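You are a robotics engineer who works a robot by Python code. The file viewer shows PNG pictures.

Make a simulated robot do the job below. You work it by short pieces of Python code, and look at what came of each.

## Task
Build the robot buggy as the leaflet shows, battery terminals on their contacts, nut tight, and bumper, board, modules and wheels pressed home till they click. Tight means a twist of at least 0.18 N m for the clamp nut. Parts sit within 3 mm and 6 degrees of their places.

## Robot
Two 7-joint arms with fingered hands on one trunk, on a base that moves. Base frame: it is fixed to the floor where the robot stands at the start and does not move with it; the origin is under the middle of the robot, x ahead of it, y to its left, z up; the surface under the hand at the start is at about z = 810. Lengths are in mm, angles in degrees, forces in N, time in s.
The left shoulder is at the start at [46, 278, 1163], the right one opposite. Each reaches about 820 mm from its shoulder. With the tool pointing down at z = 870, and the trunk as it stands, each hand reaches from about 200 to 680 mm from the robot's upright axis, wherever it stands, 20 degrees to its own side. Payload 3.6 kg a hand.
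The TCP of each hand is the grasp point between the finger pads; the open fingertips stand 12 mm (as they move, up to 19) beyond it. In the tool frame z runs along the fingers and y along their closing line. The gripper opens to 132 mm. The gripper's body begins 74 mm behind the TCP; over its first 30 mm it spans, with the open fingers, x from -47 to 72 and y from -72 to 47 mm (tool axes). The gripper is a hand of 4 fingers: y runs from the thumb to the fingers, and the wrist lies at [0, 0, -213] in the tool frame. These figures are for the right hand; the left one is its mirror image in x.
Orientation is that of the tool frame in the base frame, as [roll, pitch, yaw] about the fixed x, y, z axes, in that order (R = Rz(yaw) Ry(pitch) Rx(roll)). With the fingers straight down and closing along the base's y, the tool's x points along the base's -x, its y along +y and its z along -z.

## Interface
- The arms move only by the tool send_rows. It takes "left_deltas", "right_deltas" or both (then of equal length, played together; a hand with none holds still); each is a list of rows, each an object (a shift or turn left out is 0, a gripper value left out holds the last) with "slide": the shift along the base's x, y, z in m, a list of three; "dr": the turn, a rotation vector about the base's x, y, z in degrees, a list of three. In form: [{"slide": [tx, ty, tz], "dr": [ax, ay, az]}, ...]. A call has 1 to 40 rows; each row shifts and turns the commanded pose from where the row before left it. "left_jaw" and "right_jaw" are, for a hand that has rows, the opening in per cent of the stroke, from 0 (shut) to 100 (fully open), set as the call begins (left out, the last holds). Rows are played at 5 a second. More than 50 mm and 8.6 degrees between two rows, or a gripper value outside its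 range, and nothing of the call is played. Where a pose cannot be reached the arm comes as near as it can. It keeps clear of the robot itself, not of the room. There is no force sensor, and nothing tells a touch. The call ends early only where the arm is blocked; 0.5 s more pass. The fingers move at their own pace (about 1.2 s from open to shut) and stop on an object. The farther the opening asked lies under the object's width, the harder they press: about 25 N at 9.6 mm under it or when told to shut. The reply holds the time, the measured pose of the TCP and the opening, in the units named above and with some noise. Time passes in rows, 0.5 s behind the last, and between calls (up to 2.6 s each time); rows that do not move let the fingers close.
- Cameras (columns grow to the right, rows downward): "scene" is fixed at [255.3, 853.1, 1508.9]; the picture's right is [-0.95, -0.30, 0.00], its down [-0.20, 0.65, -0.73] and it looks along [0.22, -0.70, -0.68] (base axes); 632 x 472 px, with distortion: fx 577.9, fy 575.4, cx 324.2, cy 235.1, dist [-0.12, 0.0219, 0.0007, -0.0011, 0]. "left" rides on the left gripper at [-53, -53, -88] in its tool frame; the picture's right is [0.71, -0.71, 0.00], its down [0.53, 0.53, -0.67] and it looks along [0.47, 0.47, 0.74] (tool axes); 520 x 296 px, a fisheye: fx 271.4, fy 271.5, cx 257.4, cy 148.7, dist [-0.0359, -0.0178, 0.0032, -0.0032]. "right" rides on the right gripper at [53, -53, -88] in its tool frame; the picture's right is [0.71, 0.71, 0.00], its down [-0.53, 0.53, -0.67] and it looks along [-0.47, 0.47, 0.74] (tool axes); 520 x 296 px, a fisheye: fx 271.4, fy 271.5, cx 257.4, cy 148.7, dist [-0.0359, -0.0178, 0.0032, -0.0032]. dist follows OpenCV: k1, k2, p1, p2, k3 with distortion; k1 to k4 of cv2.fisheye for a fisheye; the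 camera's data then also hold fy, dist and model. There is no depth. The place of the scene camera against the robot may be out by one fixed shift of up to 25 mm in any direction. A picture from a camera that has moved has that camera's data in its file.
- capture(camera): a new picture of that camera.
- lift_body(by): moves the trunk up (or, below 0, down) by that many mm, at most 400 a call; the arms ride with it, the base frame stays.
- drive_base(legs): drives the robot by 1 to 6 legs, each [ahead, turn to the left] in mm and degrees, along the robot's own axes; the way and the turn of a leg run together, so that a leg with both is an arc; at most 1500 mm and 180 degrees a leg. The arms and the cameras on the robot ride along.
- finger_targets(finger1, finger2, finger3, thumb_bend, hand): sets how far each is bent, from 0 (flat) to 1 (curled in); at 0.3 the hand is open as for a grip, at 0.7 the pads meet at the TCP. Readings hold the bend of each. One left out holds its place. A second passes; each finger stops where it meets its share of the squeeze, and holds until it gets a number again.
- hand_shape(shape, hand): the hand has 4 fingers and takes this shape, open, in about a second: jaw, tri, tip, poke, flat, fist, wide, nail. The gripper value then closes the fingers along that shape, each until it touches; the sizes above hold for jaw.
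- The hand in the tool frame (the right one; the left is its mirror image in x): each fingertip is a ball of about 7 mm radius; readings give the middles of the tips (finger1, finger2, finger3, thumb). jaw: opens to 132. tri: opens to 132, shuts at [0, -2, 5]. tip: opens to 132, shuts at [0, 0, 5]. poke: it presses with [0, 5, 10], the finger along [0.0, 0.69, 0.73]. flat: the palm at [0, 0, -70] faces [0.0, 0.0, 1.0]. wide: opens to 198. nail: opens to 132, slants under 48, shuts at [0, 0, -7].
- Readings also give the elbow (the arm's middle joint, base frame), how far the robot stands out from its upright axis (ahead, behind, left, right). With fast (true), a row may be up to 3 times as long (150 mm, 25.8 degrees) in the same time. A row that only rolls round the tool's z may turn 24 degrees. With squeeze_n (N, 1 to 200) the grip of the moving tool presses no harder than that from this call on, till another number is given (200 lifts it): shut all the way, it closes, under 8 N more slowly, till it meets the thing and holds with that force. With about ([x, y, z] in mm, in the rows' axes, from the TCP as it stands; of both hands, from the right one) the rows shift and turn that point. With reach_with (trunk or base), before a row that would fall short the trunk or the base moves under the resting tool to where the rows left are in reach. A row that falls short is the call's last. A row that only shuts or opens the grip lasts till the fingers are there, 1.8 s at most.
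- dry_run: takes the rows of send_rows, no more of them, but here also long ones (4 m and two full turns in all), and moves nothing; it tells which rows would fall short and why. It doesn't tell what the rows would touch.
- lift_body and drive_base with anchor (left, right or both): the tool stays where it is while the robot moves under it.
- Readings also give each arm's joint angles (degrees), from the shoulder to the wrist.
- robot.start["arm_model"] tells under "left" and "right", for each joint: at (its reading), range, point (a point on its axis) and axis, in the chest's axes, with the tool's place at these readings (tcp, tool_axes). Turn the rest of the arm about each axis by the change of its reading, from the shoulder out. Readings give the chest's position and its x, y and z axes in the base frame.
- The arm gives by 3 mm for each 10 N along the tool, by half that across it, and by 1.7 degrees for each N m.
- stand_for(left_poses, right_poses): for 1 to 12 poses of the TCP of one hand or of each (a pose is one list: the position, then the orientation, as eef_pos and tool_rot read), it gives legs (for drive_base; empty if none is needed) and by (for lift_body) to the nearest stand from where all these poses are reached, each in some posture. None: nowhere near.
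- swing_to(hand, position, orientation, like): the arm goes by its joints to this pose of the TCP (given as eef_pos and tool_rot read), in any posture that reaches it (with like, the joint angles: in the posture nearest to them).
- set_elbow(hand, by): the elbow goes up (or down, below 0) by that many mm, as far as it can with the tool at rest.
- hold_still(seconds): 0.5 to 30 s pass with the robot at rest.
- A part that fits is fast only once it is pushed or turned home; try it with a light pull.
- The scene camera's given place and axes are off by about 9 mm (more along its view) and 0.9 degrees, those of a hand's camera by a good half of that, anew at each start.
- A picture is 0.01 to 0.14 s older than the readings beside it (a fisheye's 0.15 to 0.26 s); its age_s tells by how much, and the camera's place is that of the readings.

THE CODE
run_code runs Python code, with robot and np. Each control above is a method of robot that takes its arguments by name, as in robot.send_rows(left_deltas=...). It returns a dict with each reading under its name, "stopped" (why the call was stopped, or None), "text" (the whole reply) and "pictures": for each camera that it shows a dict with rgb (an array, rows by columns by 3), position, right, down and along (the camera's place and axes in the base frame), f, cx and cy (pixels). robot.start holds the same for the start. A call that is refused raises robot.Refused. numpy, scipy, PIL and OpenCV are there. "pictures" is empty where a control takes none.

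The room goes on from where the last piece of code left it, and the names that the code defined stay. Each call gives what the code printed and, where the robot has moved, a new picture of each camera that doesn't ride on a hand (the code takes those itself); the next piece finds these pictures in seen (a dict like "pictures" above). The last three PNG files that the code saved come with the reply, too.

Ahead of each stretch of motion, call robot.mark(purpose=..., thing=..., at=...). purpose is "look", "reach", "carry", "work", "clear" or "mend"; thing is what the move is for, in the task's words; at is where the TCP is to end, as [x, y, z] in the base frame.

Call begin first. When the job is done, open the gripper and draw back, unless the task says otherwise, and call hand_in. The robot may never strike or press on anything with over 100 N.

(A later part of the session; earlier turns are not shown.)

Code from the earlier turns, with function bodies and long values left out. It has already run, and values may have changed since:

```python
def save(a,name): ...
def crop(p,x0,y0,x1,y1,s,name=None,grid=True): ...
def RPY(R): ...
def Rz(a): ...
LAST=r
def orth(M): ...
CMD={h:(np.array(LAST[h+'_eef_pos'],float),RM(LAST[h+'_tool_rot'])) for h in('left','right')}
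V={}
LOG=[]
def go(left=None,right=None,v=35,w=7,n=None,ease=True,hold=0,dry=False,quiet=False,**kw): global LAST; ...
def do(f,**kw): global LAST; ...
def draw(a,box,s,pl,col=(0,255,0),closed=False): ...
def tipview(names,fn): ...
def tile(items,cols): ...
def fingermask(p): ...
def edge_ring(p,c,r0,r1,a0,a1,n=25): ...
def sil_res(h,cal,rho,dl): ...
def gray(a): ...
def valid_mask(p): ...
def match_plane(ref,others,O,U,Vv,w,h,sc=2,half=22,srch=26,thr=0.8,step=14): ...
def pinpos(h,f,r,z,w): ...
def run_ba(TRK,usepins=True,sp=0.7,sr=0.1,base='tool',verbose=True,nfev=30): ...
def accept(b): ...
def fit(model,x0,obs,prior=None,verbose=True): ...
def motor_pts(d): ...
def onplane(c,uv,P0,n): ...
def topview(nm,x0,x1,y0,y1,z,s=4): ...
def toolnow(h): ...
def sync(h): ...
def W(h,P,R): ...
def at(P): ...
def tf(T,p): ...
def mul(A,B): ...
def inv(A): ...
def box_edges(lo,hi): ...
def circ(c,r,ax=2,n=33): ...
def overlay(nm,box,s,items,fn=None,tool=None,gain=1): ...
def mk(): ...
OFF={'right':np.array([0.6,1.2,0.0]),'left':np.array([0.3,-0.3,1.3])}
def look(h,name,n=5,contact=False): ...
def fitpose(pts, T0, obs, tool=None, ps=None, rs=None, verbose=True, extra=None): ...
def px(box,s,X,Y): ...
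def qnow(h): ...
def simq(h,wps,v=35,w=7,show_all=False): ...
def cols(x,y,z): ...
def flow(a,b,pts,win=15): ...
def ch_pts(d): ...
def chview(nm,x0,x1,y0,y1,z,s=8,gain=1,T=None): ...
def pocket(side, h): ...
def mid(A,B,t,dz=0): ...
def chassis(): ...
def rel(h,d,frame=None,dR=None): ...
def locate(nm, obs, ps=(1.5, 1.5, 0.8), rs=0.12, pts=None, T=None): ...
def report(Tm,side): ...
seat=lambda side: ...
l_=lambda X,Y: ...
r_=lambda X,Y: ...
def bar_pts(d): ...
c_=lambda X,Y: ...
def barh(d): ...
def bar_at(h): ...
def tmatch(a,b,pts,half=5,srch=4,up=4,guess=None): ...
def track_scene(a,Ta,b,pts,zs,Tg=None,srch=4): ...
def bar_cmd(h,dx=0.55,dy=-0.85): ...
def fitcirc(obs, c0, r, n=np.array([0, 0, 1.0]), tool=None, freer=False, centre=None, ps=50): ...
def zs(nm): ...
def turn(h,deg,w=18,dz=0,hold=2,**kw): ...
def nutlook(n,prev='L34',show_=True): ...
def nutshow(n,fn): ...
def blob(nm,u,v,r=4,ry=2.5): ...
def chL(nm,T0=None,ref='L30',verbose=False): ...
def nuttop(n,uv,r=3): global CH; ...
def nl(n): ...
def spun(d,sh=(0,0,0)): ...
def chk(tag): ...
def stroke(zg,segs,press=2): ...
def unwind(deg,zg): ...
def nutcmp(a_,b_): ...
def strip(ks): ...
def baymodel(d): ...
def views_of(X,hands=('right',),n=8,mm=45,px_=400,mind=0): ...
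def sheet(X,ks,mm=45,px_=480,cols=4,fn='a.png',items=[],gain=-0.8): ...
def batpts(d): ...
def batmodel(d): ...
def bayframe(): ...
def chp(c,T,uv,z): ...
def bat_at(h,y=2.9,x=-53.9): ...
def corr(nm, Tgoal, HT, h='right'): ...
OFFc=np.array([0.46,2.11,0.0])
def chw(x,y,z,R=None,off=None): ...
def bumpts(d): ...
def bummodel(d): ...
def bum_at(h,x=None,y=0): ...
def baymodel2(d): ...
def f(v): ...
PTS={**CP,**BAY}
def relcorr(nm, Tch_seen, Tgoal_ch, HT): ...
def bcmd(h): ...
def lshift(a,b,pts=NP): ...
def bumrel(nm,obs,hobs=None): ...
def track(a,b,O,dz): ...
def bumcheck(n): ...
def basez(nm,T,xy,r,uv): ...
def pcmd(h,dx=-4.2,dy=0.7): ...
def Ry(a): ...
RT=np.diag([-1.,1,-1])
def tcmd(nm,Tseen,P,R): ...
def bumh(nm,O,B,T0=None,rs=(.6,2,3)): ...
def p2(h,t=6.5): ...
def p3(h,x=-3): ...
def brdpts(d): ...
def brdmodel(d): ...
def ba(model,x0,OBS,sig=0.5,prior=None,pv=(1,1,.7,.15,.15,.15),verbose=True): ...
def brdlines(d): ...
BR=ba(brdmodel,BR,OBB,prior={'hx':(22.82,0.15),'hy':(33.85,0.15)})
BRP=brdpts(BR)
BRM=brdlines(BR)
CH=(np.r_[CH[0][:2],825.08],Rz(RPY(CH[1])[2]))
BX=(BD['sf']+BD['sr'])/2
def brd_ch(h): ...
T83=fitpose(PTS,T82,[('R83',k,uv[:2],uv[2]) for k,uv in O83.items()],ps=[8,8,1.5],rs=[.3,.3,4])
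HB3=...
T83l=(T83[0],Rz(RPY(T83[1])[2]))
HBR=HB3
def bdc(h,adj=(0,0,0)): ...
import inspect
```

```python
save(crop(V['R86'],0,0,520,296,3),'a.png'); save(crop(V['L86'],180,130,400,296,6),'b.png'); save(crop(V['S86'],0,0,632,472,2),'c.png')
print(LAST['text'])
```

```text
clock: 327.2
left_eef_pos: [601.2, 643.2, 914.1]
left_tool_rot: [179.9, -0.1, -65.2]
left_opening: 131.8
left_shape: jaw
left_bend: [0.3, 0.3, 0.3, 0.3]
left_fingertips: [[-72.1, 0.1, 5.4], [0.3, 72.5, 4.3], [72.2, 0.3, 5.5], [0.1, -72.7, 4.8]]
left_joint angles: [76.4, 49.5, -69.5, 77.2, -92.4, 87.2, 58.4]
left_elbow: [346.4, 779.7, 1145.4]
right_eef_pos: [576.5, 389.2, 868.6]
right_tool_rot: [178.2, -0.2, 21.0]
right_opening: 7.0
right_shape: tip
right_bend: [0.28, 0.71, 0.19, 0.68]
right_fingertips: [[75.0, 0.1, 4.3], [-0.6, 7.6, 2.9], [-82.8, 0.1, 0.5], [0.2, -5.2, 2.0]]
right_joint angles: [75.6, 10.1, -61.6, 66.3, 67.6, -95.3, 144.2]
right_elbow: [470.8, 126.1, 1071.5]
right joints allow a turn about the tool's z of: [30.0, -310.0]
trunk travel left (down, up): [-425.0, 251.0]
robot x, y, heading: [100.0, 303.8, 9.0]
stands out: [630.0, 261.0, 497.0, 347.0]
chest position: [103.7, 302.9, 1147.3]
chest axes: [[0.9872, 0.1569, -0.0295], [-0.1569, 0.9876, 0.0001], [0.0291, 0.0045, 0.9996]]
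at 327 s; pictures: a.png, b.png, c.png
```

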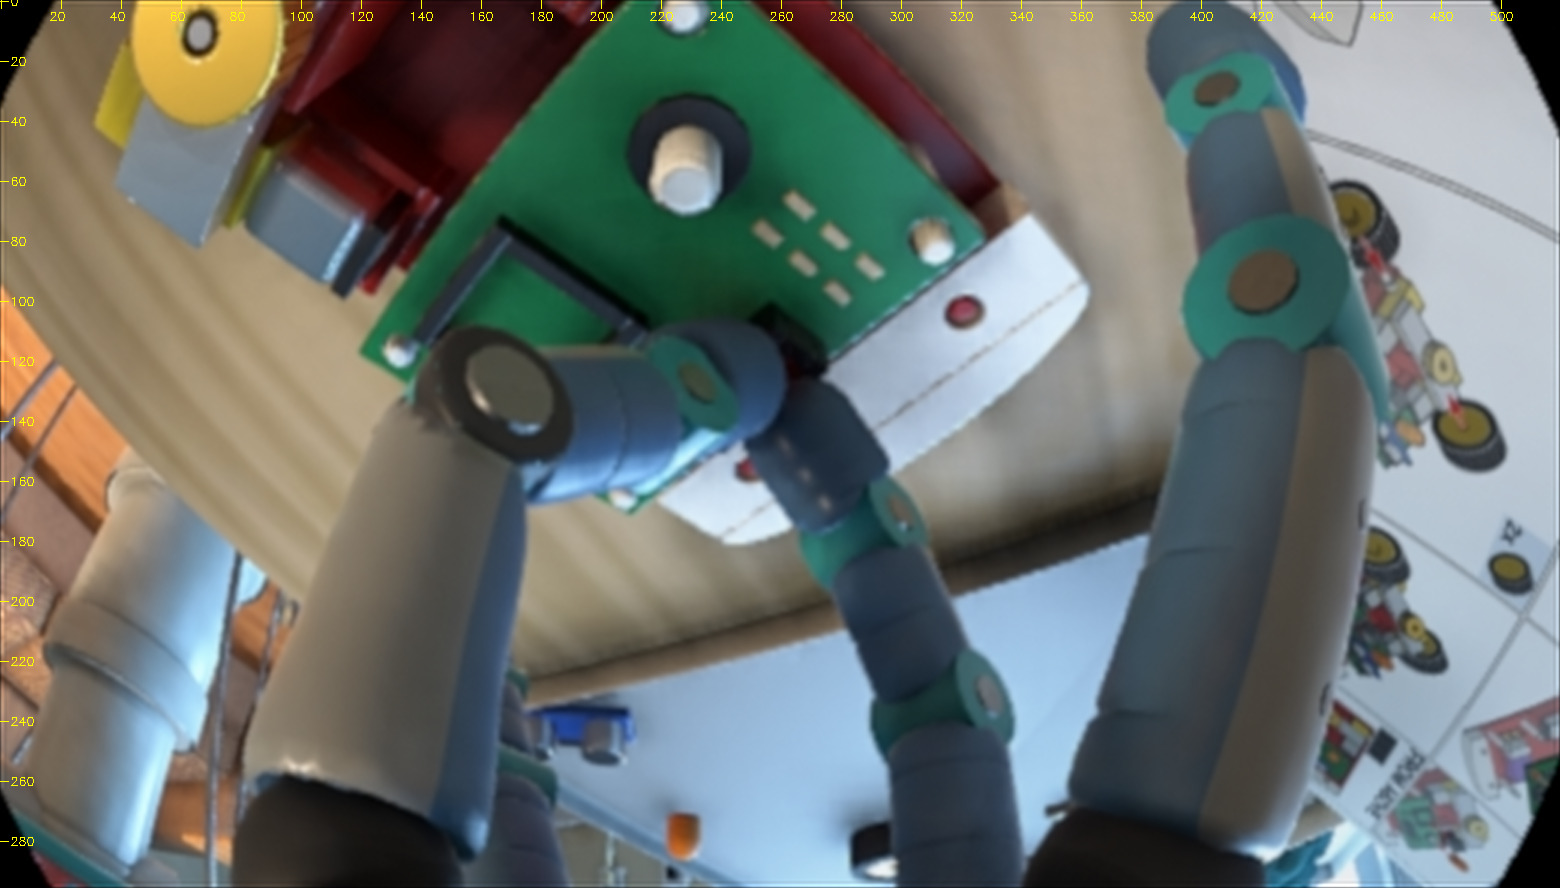

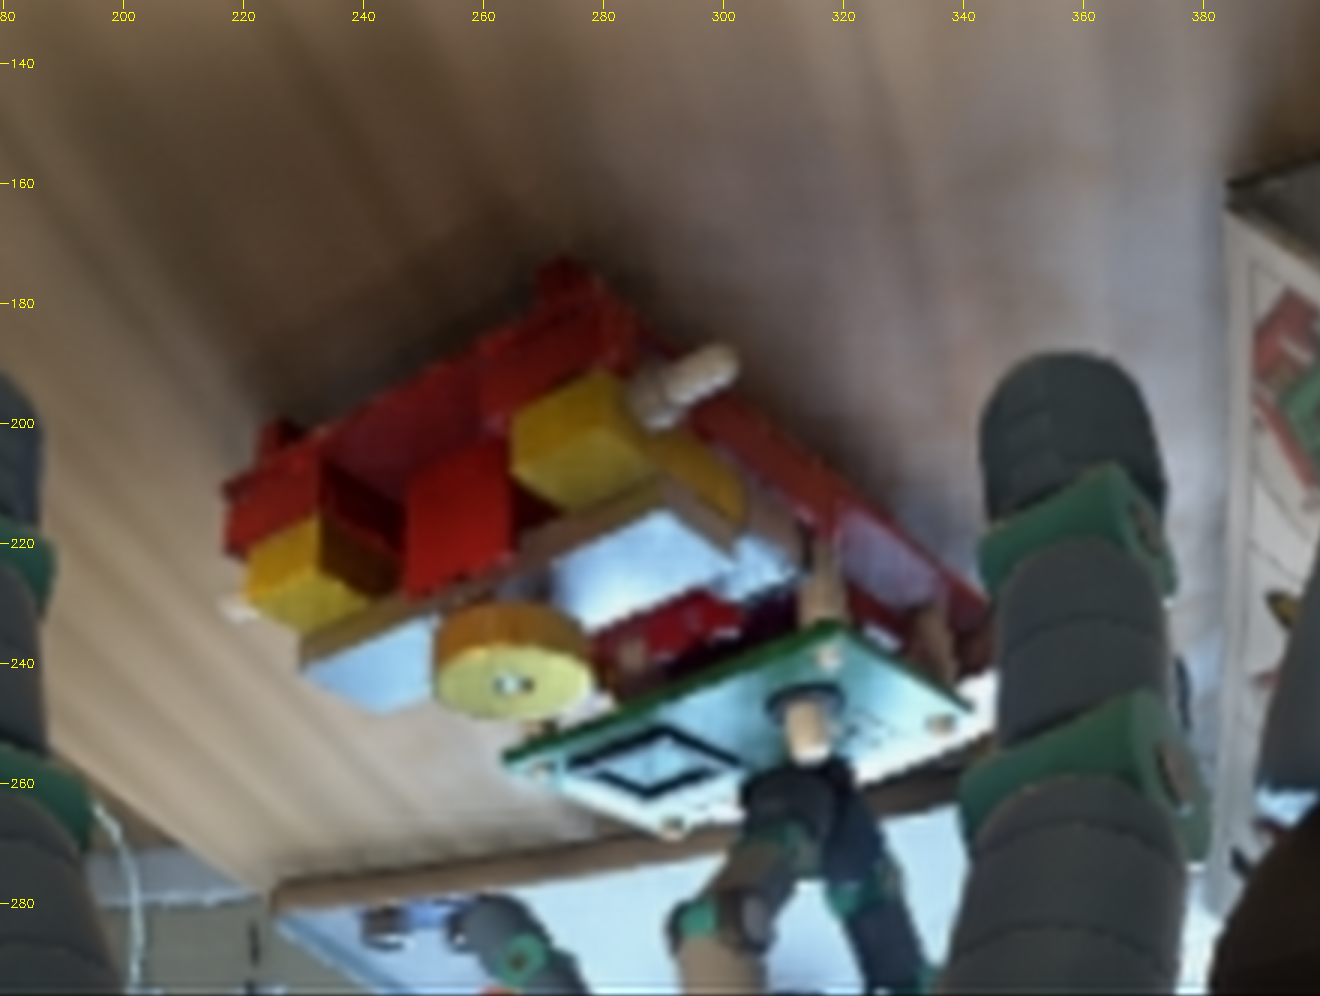

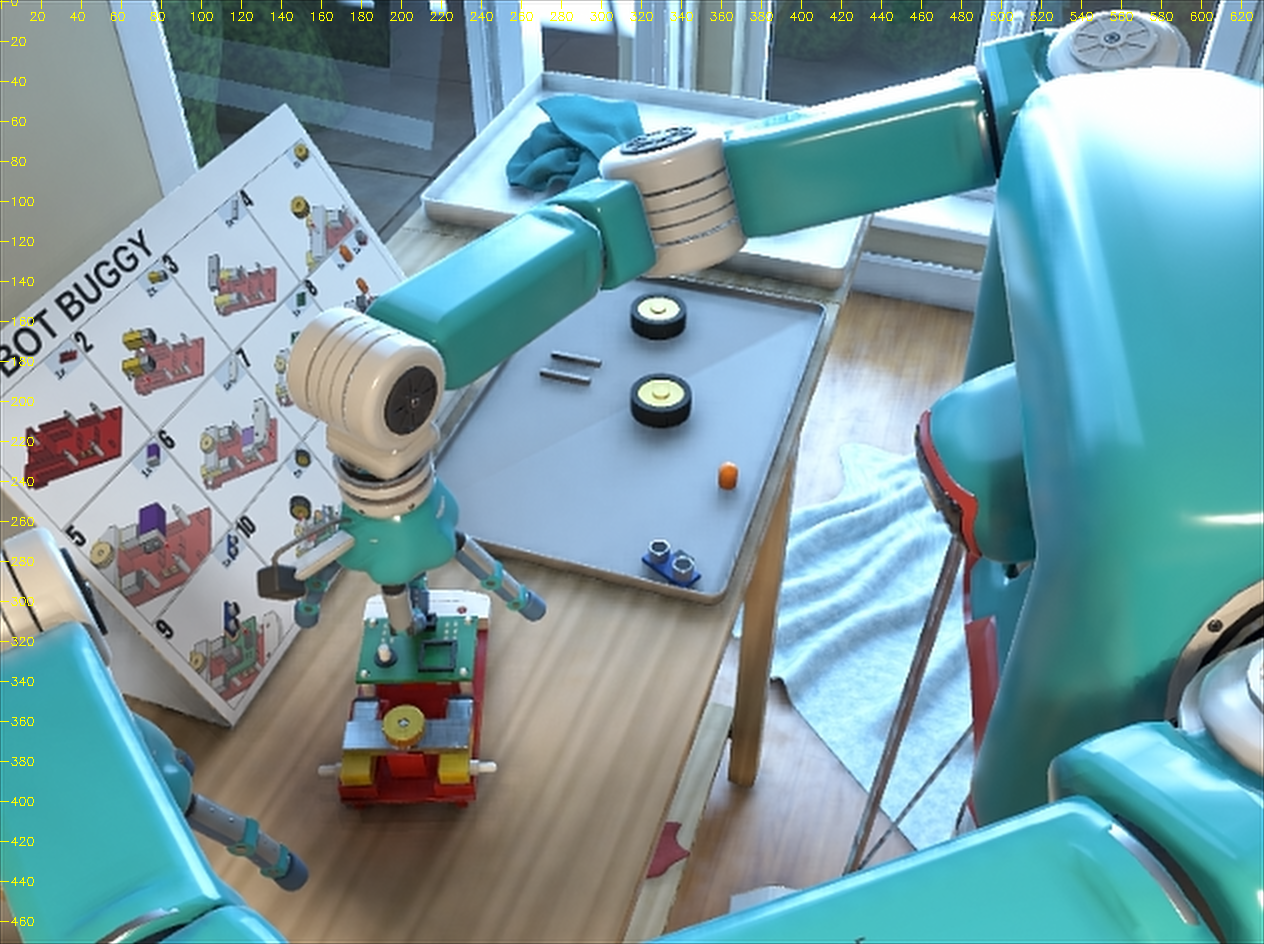

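```python
for k in ['R82','R83','R84','R85','R86']:
    if k in V: print(k,zs(k),V[k]['tips'].round(1).tolist())
print('HBR',HBR,'\nT83l',T83l,'\nCH',CH,'\nRT',RT,OFF,OFFc)
print(BR,BRP)
print(bdc(24.25))
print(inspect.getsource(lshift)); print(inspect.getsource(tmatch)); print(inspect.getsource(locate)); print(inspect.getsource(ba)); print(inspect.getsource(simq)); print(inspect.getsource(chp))
print(PTS)
# fingertip arc from the log
A=[]
for r in LOG:
    for h in ['right']:
        if r.get(h+'_shape')=='jaw':
            A.append((r[h+'_bend'][1],r[h+'_fingertips'][1][1],r[h+'_fingertips'][1][2]))
A=np.array(sorted(set(A))); print(A[::max(1,len(A)//30)])
```

```text
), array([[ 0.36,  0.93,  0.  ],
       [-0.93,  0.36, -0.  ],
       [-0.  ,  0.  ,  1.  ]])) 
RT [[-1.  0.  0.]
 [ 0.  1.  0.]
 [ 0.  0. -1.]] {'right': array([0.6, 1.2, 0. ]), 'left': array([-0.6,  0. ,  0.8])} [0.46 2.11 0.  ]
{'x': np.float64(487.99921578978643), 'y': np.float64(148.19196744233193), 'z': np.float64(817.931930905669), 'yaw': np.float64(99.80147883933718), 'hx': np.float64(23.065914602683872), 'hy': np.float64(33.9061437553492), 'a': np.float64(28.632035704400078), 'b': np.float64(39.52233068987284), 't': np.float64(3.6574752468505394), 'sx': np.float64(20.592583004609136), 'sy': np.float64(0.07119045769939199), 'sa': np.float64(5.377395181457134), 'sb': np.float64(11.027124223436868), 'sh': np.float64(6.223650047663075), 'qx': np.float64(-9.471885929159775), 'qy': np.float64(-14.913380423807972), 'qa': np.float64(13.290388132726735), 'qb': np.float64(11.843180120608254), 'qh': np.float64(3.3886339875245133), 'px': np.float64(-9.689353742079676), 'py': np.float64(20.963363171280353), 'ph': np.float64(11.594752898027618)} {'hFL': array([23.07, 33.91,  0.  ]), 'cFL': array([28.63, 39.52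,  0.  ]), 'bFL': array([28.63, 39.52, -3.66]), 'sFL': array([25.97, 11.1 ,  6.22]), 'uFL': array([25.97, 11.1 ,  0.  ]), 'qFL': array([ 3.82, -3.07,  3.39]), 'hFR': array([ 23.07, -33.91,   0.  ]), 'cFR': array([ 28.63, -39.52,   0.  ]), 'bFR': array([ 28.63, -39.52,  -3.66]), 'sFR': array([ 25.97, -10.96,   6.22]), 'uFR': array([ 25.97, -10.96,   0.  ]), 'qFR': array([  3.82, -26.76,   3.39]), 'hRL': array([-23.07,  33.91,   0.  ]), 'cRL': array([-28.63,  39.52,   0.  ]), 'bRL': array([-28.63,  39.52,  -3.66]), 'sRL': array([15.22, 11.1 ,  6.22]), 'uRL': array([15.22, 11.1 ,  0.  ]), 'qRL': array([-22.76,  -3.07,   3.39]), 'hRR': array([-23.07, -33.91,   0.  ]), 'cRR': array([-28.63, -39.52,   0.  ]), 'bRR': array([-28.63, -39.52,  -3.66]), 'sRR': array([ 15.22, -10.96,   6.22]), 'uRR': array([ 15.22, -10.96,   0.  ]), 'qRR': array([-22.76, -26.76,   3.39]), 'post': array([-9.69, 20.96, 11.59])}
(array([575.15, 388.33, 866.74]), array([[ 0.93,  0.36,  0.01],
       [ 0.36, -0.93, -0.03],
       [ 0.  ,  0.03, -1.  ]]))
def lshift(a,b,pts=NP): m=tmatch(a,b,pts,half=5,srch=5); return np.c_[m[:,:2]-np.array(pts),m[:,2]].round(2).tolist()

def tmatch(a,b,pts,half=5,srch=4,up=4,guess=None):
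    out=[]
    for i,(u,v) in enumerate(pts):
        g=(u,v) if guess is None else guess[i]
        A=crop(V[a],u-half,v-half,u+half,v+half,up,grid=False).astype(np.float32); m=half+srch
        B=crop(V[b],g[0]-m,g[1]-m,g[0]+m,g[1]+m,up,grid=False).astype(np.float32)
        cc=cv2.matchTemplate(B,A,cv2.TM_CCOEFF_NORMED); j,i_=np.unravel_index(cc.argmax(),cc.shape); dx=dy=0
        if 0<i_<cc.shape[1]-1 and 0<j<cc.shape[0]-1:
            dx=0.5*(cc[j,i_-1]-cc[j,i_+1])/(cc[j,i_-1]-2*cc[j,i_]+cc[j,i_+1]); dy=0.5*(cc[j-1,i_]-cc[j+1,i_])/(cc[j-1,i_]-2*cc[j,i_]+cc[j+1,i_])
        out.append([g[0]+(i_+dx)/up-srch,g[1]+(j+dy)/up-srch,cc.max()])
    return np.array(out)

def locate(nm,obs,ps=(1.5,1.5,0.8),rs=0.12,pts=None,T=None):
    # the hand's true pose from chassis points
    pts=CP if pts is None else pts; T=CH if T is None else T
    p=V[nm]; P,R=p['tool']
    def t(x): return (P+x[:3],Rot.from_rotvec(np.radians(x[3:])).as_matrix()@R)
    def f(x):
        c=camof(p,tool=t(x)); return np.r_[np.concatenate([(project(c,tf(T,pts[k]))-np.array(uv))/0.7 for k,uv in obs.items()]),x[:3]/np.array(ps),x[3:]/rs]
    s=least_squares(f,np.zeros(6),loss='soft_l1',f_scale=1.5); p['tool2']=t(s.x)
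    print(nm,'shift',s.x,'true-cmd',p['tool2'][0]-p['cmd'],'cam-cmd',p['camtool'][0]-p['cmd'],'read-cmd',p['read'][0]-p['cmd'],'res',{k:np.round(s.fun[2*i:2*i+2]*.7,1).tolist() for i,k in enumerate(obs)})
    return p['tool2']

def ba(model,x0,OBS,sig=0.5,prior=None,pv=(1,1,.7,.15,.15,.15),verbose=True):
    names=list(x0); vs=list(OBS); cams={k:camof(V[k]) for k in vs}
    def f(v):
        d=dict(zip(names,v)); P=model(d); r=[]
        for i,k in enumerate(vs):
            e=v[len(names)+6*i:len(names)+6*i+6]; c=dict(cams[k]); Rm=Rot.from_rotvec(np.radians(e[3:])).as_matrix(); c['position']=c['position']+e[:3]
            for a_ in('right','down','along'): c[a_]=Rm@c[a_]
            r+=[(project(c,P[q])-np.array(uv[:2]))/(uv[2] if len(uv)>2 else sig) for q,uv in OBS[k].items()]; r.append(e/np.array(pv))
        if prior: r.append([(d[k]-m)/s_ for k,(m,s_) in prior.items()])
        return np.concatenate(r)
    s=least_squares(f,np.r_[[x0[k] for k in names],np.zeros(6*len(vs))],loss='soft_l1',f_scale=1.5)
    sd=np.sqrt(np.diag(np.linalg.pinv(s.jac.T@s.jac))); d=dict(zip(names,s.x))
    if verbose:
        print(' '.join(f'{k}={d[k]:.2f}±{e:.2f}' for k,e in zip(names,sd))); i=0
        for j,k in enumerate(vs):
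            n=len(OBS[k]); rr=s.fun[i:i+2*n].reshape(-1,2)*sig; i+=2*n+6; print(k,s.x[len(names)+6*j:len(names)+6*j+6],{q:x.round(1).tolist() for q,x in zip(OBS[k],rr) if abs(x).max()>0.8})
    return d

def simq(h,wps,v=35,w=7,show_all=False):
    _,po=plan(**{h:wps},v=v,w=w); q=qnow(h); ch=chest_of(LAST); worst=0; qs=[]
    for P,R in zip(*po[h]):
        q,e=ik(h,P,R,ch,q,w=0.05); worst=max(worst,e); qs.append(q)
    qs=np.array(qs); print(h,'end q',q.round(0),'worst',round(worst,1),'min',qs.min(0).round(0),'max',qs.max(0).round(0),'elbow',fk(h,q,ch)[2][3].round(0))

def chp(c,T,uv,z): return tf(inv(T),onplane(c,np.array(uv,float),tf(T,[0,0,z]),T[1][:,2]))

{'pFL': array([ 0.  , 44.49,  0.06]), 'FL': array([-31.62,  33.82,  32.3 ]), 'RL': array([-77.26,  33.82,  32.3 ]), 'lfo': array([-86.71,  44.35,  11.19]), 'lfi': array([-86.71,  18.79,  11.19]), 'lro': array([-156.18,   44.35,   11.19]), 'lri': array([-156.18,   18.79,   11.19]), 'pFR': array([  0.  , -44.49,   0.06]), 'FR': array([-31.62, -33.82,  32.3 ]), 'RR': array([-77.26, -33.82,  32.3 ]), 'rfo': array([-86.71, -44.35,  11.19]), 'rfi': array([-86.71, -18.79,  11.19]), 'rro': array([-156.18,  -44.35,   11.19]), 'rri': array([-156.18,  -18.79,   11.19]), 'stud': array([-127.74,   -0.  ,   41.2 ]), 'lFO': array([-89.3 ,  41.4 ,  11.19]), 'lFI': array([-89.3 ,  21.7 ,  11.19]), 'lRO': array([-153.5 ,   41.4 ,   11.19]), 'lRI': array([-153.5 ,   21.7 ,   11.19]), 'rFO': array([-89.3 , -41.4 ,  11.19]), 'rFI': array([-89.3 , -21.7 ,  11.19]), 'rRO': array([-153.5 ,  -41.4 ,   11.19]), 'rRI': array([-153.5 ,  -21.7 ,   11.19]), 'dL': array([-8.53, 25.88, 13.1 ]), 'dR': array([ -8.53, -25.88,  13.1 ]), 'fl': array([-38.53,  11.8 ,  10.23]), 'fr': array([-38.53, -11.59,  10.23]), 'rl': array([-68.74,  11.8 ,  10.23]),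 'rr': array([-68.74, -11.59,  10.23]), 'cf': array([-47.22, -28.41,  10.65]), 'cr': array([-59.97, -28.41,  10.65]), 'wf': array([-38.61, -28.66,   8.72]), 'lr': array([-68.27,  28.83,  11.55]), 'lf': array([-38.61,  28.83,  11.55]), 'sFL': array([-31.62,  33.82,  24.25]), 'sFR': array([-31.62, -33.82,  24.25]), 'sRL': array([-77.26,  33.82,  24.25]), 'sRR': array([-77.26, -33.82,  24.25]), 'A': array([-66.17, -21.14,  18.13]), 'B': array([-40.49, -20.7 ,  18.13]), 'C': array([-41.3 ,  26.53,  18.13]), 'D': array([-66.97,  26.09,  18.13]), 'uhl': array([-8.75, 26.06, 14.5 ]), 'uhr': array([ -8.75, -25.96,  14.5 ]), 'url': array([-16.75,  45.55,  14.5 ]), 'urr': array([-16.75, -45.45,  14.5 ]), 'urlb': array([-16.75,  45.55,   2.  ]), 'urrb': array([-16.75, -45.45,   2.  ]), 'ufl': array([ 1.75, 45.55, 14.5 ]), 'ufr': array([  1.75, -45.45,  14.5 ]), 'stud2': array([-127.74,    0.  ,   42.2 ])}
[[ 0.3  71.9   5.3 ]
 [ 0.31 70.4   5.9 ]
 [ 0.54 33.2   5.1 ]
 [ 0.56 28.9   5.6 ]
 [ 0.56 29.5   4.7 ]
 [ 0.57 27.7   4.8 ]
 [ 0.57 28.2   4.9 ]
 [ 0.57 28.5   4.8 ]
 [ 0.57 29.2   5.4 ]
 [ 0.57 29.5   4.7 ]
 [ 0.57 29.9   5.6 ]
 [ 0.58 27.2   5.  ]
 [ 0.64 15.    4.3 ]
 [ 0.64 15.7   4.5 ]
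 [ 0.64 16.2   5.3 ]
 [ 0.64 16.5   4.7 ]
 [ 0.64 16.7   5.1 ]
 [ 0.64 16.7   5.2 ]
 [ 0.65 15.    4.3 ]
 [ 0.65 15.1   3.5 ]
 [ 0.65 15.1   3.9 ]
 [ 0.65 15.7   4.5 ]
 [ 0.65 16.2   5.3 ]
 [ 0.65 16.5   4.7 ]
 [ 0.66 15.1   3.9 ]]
at 327 s; pictures: none, as the robot has not moved
```

```python
for k in ['R82','R83','R84','R85','R86']:
    if k in V: print(k,zs(k),V[k]['tips'].round(1).tolist())
print('HBR',HBR,'\nT83l',T83l,'\nCH',CH)
print('tool in board',inv(HBR))
obs=[('R86','FL',(310.3,81)),('R86','RR',(132.3,117)),('R86','RL',(226.5,5.5)),('R86','stud2',(66,10.5)),('R86','uhl',(320.5,103.5)),('R86','ufl',(361.5,96))]
T86=fitpose(PTS,CH,obs,ps=(3,3,3),rs=(0.3,0.3,2))
print(T86[0],RPY(T86[1])); print('tool in chassis',mul(inv(T86),V['R86']['tool']))
```

```text
R82 [883.29   0.51   3.93  -0.44   2.11   2.87   0.91   0.14   0.02   0.3 ] [[75.0, 0.1, 4.3], [0.1, 5.8, 2.3], [-82.8, 0.1, 0.5], [0.2, -5.2, 2.0]]
R83 [877.13   2.09   4.03  -0.14   2.76   1.5   -0.13  -0.12  -0.06   0.09] [[75.0, 0.1, 4.3], [0.1, 5.8, 2.3], [-82.8, 0.1, 0.5], [0.2, -5.2, 2.0]]
R84 [870.49   1.32   2.81   0.17   1.95   0.37   1.01  -0.15  -0.02  -0.19] [[75.0, 0.1, 4.3], [0.1, 5.8, 2.3], [-82.8, 0.1, 0.5], [0.2, -5.2, 2.0]]
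R85 [863.99   0.04   3.96   3.36   1.35   0.87   4.61  -0.09  -0.11  -0.12] [[75.0, 0.1, 4.3], [-0.6, 7.6, 2.9], [-82.8, 0.1, 0.5], [0.2, -5.2, 2.0]]
R86 [863.99   0.04   3.96   3.36   1.35   0.87   4.61  -0.09  -0.11  -0.12] [[75.0, 0.1, 4.3], [-0.6, 7.6, 2.9], [-82.8, 0.1, 0.5], [0.2, -5.2, 2.0]]
HBR (array([ -2.72, -20.33,  12.65]), array([[ 0.  ,  1.  ,  0.  ],
       [ 1.  , -0.  ,  0.03],
       [ 0.03,  0.  , -1.  ]])) 
T83l (array([586.36, 357.17, 825.5 ]), array([[ 0.37,  0.93,  0.  ],
       [-0.93,  0.37, -0.  ],
       [-0.  ,  0.  ,  1.  ]])) 
CH (array([586.74, 358.51, 825.08]), array([[ 0.36,  0.93,  0.  ],
       [-0.93,  0.36, -0.  ],
       [-0.  ,  0.  ,  1.  ]]))
tool in board (array([19.93,  2.59, 13.3 ]), array([[ 0.  ,  1.  ,  0.03],
       [ 1.  , -0.  ,  0.  ],
       [ 0.  ,  0.03, -1.  ]]))
d [-1.05 -1.69 -2.78 -0.18 -0.39  0.33] +- [0.29 0.23 0.43 0.28 0.36 0.21]
res [('FL', [0.4, 2.0]), ('RR', [-0.1, 1.0]), ('RL', [0.0, -0.2]), ('stud2', [0.1, -0.4]), ('uhl', [-0.1, -0.3]), ('ufl', [-0.6, -1.8])]
[585.69 356.82 822.3 ] [  0.3   -0.31 -68.86]
tool in chassis (array([-34.55,   2.86,  42.7 ]), array([[ 0.  ,  1.  ,  0.03],
       [ 1.  , -0.  , -0.  ],
       [-0.  ,  0.03, -1.  ]]))
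at 327 s; pictures: none, as the robot has not moved
```

```python
RB0=np.array([[0,1,0],[1,0,0],[0,0,-1.]]); RB=Rz(-8)@RB0
g1=tcmd('R83',T83l,[BX+8,0.7,50],RB)
print(g1[0],RPY(g1[1]))
robot.mark(purpose='work',thing='board',at=[float(x) for x in g1[0]-[0,0,10]])
go(right=[rel('right',[0,0,2.5])],n=1,hold=2,right_jaw=15,quiet=True)
P,R=CMD['right']
go(right=[(P+[0,0,7],R),g1],v=12,w=4,quiet=True)
do(robot.finger_targets,hand='right',finger1=0.535,finger2=0.45,finger3=0.535,thumb_bend=0.535)
print(LAST['right_fingertips'],LAST['right_bend'])
look('right','R87'); look('left','L87',n=10); print(zs('R87'))
save(crop(V['R87'],0,0,520,296,3),'a.png'); save(crop(V['L87'],200,160,380,296,8),'b.png')
```

```text
[569.01 398.73 875.54] [-179.87    0.01   13.41]
[[54.4, -0.7, 10.8], [0.4, 45.5, 5.0], [-58.3, 0.1, 9.9], [-0.5, -34.6, 5.4]] [0.4, 0.46, 0.38, 0.53]
[875.54   2.38   2.19  -0.05   1.09   2.17   0.06  -0.06   0.19   0.19]
at 331 s; pictures: scene, a.png, b.png
```

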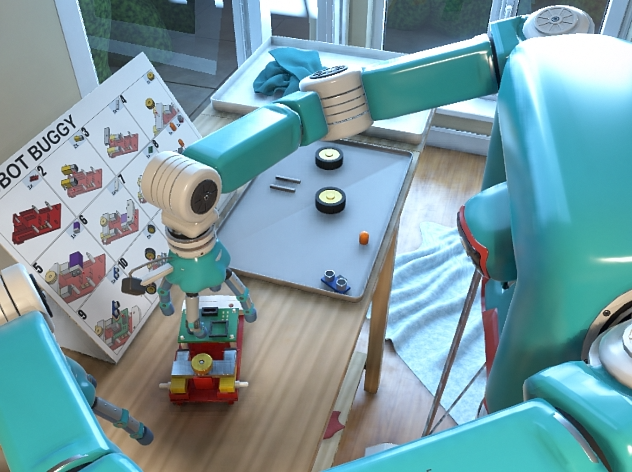

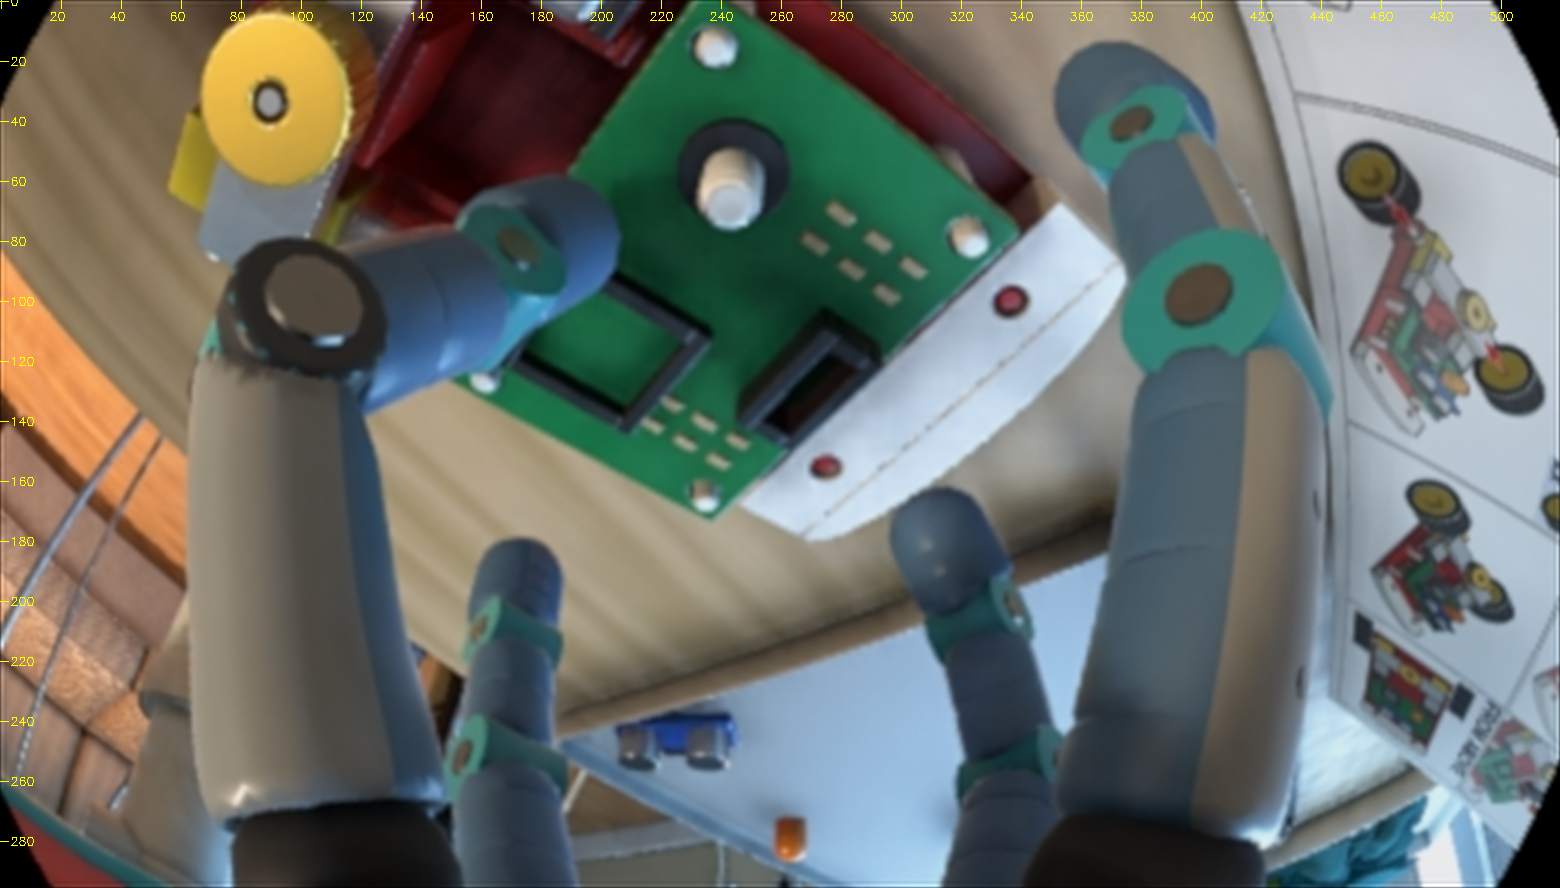

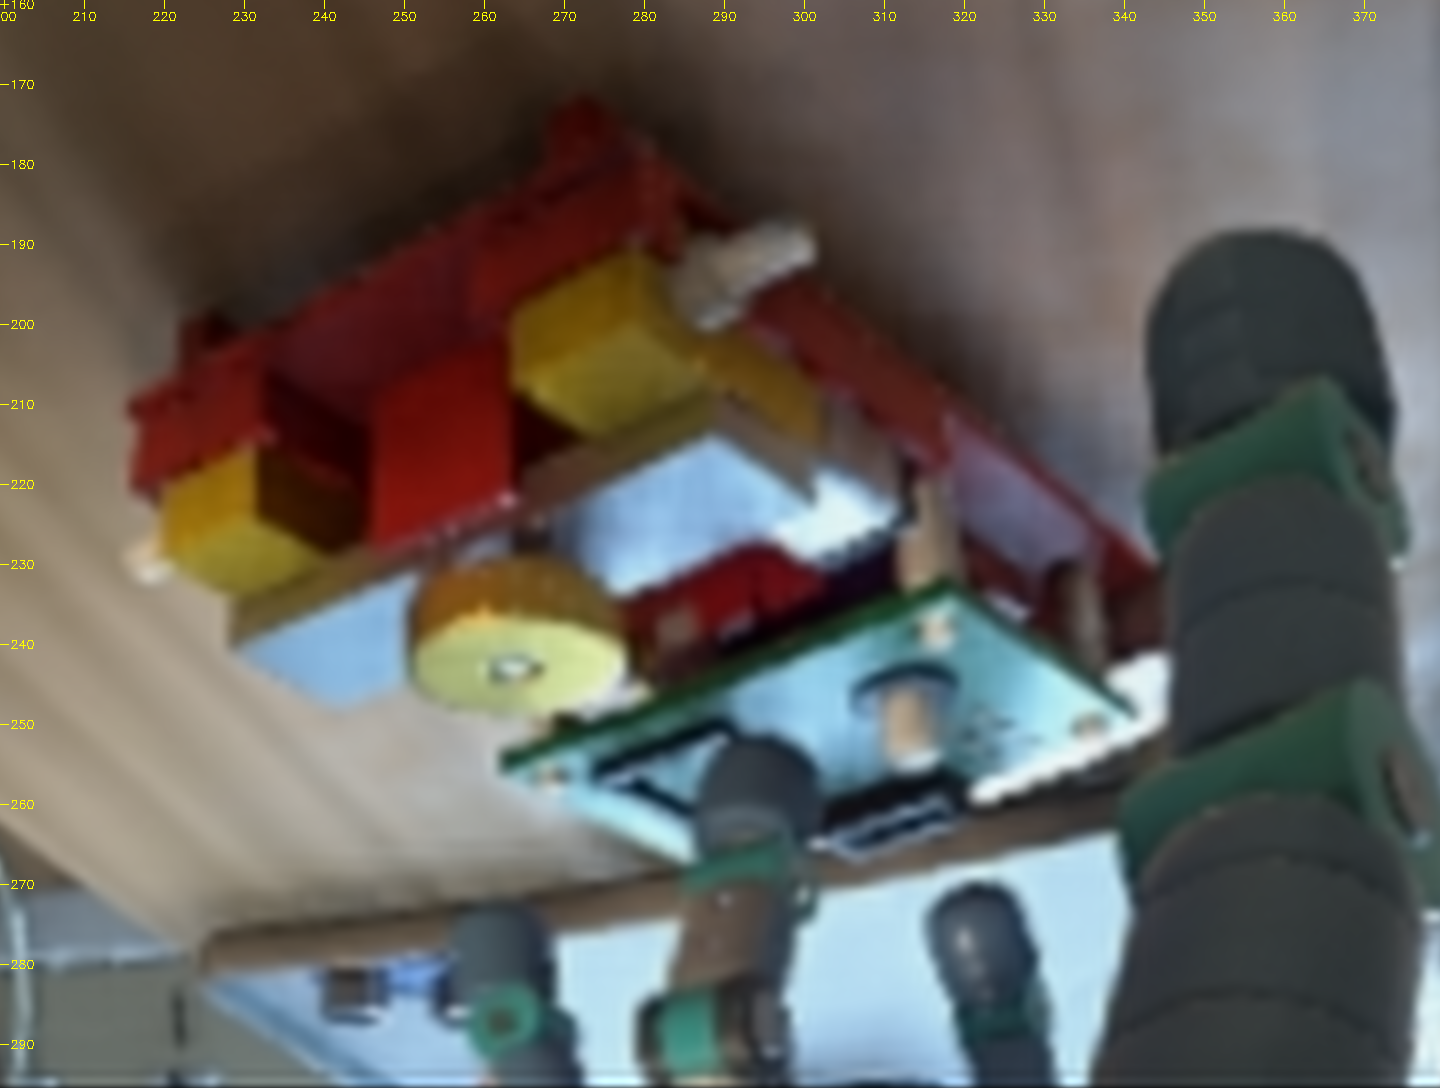

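```python
do(robot.finger_targets,hand='right',finger1=0.535,finger3=0.535)
print(LAST['right_fingertips'],LAST['right_bend'],LAST['right_shape'])
look('right','R88'); print(zs('R88'))
save(overlay('R88',(40,0,400,220),4.5,[(CH,[np.array([PTS[k] for k in['FL','FR','RR','RL','FL']])])],gain=-0.8),'a.png')
```

```text
[[35.1, -0.4, 6.1], [-0.3, 47.0, 5.2], [-38.8, -0.2, 6.8], [-0.5, -34.6, 5.4]] [0.53, 0.45, 0.5, 0.53] fingers
[875.54   2.27   2.18  -0.14   1.09   2.17   0.06  -0.07   0.2    0.19]
at 332 s; pictures: scene, a.png
```

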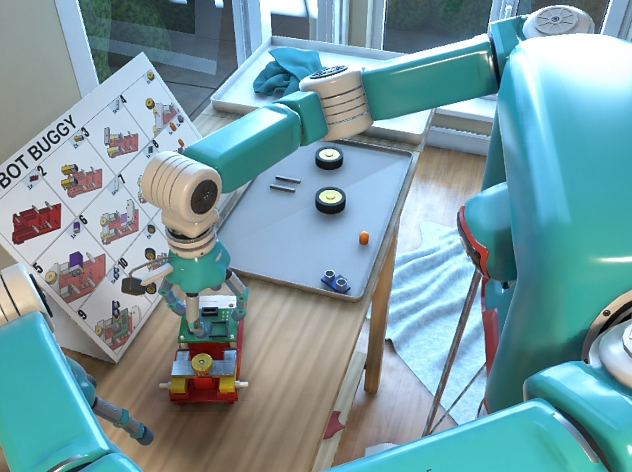

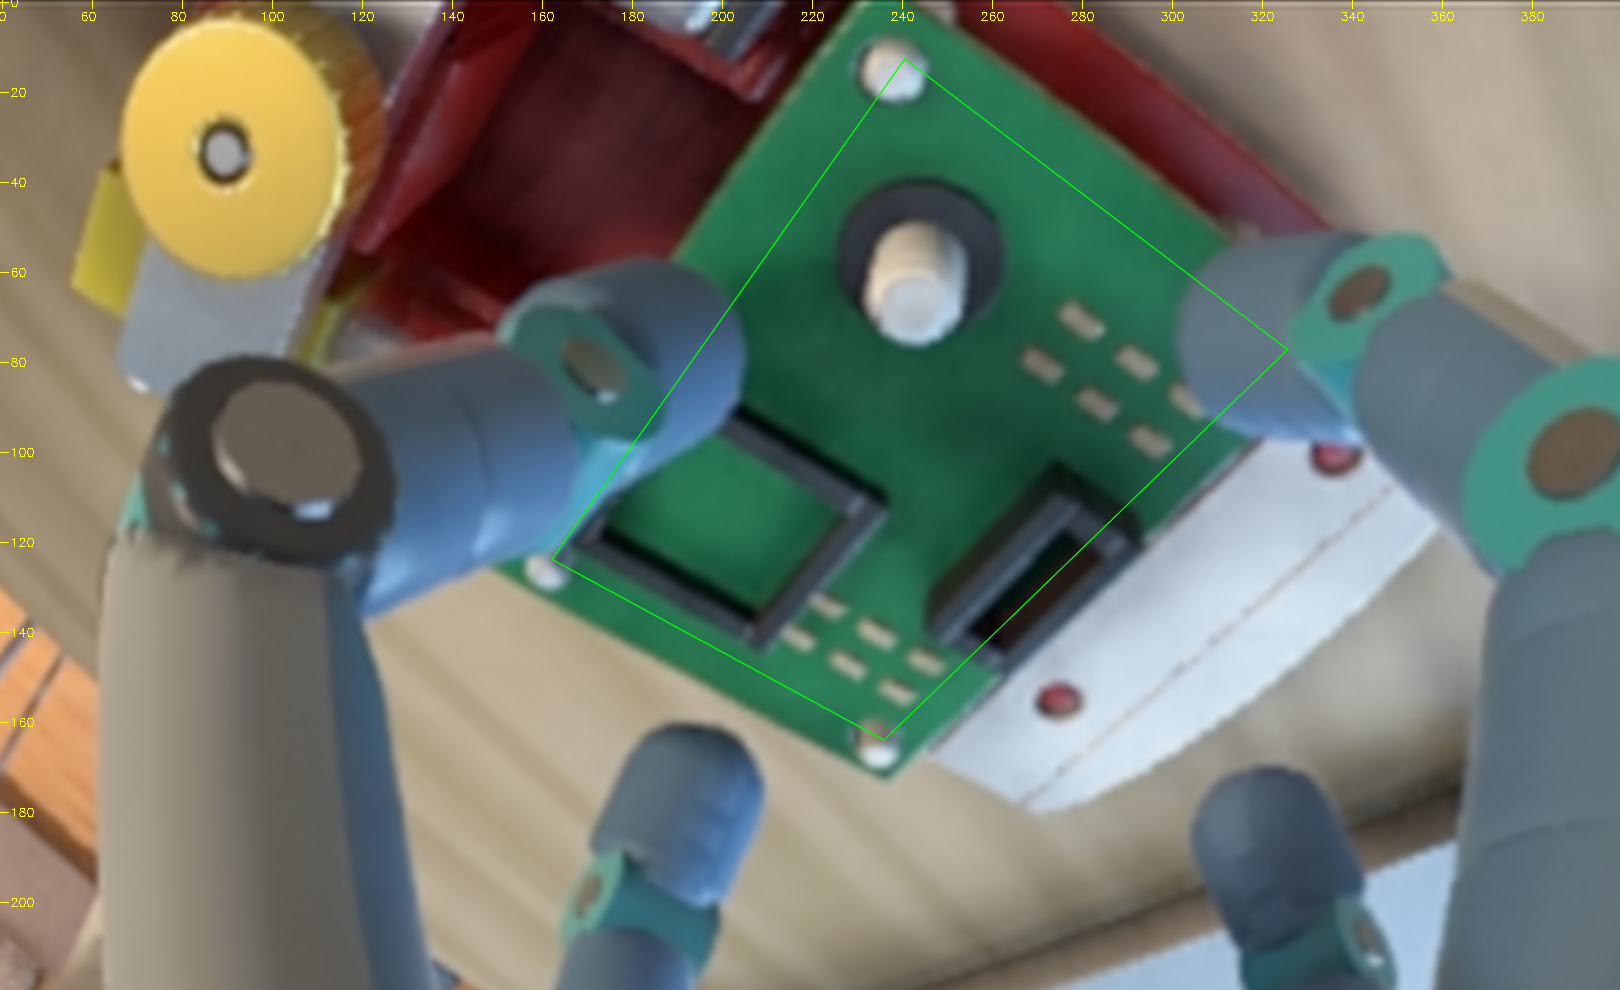

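```python
save(crop(V['R87'],140,0,350,185,7),'a.png')
```

```text
at 332 s; pictures: a.png
```

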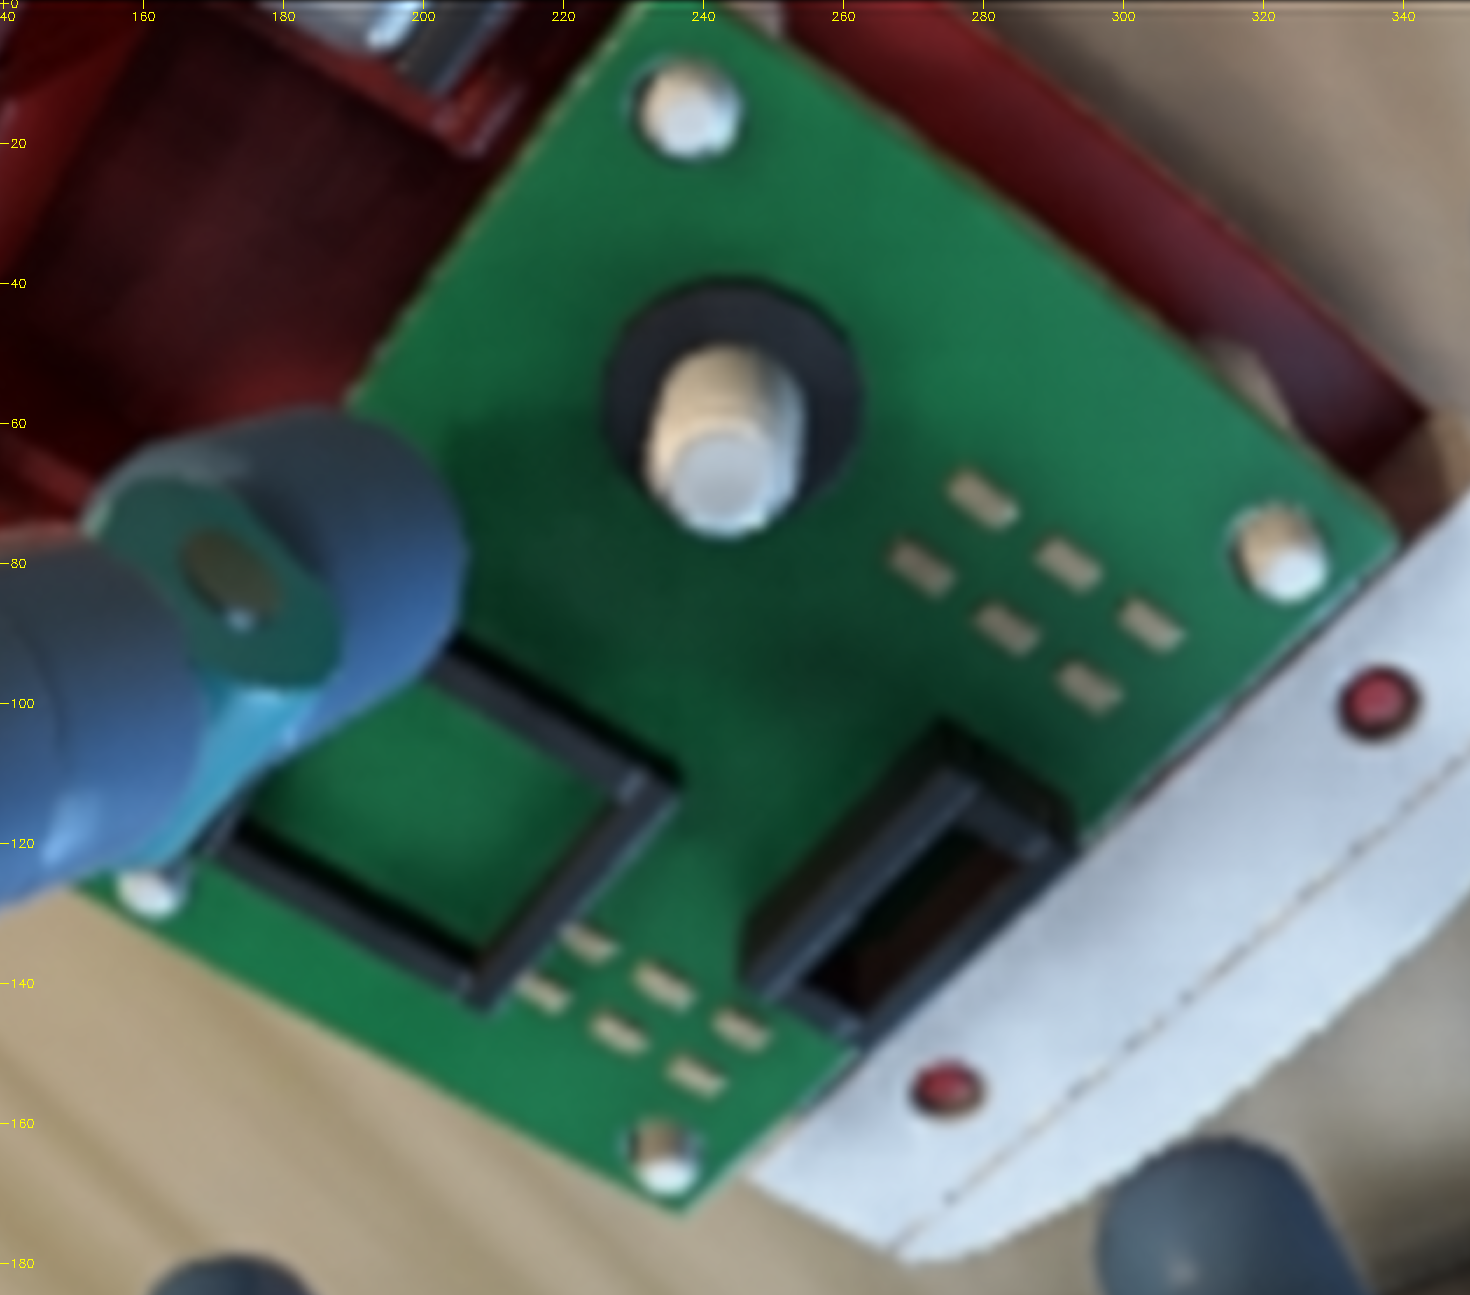

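```python
obs=[('R87','FL',(323.8,81.2)),('R87','RR',(160.7,127.5)),('R87','RL',(237.8,16.3)),('R87','FR',(234.7,167.3)),('R87','stud2',(89.2,33.3)),('R87','uhl',(336.3,100)),('R87','uhr',(274.8,155))]
T87=fitpose(PTS,CH,obs,ps=(3,3,3),rs=(0.3,0.3,2))
print(T87[0],RPY(T87[1]))
ob=[('R87','cFL',(339.3,77)),('R87','cFR',(236.6,173)),('R87','post',(242.5,67.5)),('R87','qFL',(237,112)),('R87','qFR',(208.5,144.5)),('R87','sFL',(293.5,120.5)),('R87','sRR',(245.5,140.5)),('R87','hFL',(321.8,77.5)),('R87','hFR',(234,163.5)),('R87','hRL',(237.2,14.3))]
TB87=fitpose(BRP,mul(T87,brd_ch(24.25)),ob,ps=(3,3,3),rs=(0.5,0.5,2))
x=mul(inv(T87),TB87); print('board in chassis',x[0],RPY(x[1]))
Tt=mul(inv(TB87),V['R87']['tool']); print('tool in board',Tt[0],RPY(Tt[1]))
print(tf(Tt,np.array([[34.5,0,5.5],[0,47,5],[-34.5,0,5.5],[-0.5,-34.6,5.4]])))
LP=[(263,243),(288,214),(228,241),(262,255),(318,233),(341,249),(313,253),(316,238),(274,256),(298,190),(232,215)]
print(lshift('L86','L87',LP))
```

```text
d [-1.34 -0.93  0.93 -0.07 -0.06  0.2 ] +- [0.27 0.24 0.4  0.23 0.25 0.18]
res [('FL', [-0.1, -0.2]), ('RR', [0.4, 0.1]), ('RL', [0.1, 0.8]), ('FR', [0.1, -0.1]), ('stud2', [-0.5, -0.4]), ('uhl', [0.1, -0.5]), ('uhr', [-0.2, 0.3])]
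[585.4  357.57 826.01] [  0.03  -0.08 -68.99]
d [-0.35  0.82  1.96  0.09  0.01 -0.26] +- [0.18 0.28 0.51 0.42 0.35 0.23]
res [('cFL', [-0.4, -0.1]), ('cFR', [-0.4, 0.1]), ('post', [0.3, -0.4]), ('qFL', [-0.4, 1.4]), ('qFR', [1.5, -0.6]), ('sFL', [0.3, 1.0]), ('sRR', [0.7, -1.2]), ('hFL', [-0.0, 0.4]), ('hFR', [-0.3, 0.1]), ('hRL', [-0.6, -0.3])]
board in chassis [-55.33  -0.03  29.87] [ 0.03  0.09 -0.26]
tool in board [10.09  1.07 19.73] [-179.9     0.27   82.85]
[[ 14.37  35.27  14.07]
 [ 56.71  -4.81  14.64]
 [  5.78 -33.19  14.39]
 [-24.32   4.86  14.39]]
[[-0.84, -0.53, 0.84], [-1.43, -0.55, 0.99], [-0.96, -0.43, 0.99], [-1.14, -1.0, 0.98], [-1.04, -0.91, 0.94], [-0.99, 0.03, 0.95], [-0.99, -0.5, 0.66], [-0.86, -1.0, 0.95], [-1.16, -0.96, 0.95], [-0.77, -0.79, 0.96], [-1.26, -0.37, 0.95]]
at 332 s; pictures: none, as the robot has not moved
```

```python
P0=CMD['right'][0]+CH[1]@np.array([-1.5,-0.5,0]); R0=CMD['right'][1]
def pz(z): return (np.r_[P0[:2],z],R0)
go(right=[pz(870),pz(857)],v=4,hold=3)
look('right','R89',contact=True); look('left','L89',n=10); print(zs('R89'),LAST['right_fingertips'])
LP=[(262,243),(288,214),(228,241),(298,190),(232,215),(263,255),(317,233),(315,238),(268,256),(313,253),(276,256)]
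print(lshift('L87','L89',LP))
save(crop(V['R89'],0,0,520,296,3),'a.png'); save(crop(V['L89'],200,160,380,296,8),'b.png')
```

```text
right: pos [569.4 402.7 866.2] err [1.39 2.74 9.2 ] rot err [ 0.11 -0.19  0.19] open 34.2 bend [0.53, 0.45, 0.53, 0.53] q [74.5, 8.5, -59.9, 65.6, 66.6, -94.6, 151.5]
[857.     0.97   3.55   8.62   1.39   2.74   9.2    0.14  -0.18   0.21] [[34.8, -0.2, 5.3], [-0.5, 48.0, 5.0], [-34.9, -0.2, 4.4], [-0.5, -34.6, 5.4]]
[[0.93, 0.03, 0.9], [1.05, -0.03, 0.99], [0.75, -0.14, 0.99], [0.83, -0.5, 0.98], [0.73, 0.01, 0.97], [1.11, -0.91, 0.97], [0.7, -0.7, 0.91], [0.7, -0.58, 0.92], [-0.19, -0.28, 0.79], [1.15, -0.78, 0.91], [-3.69, 1.06, 0.84]]
at 334 s; pictures: scene, a.png, b.png
```

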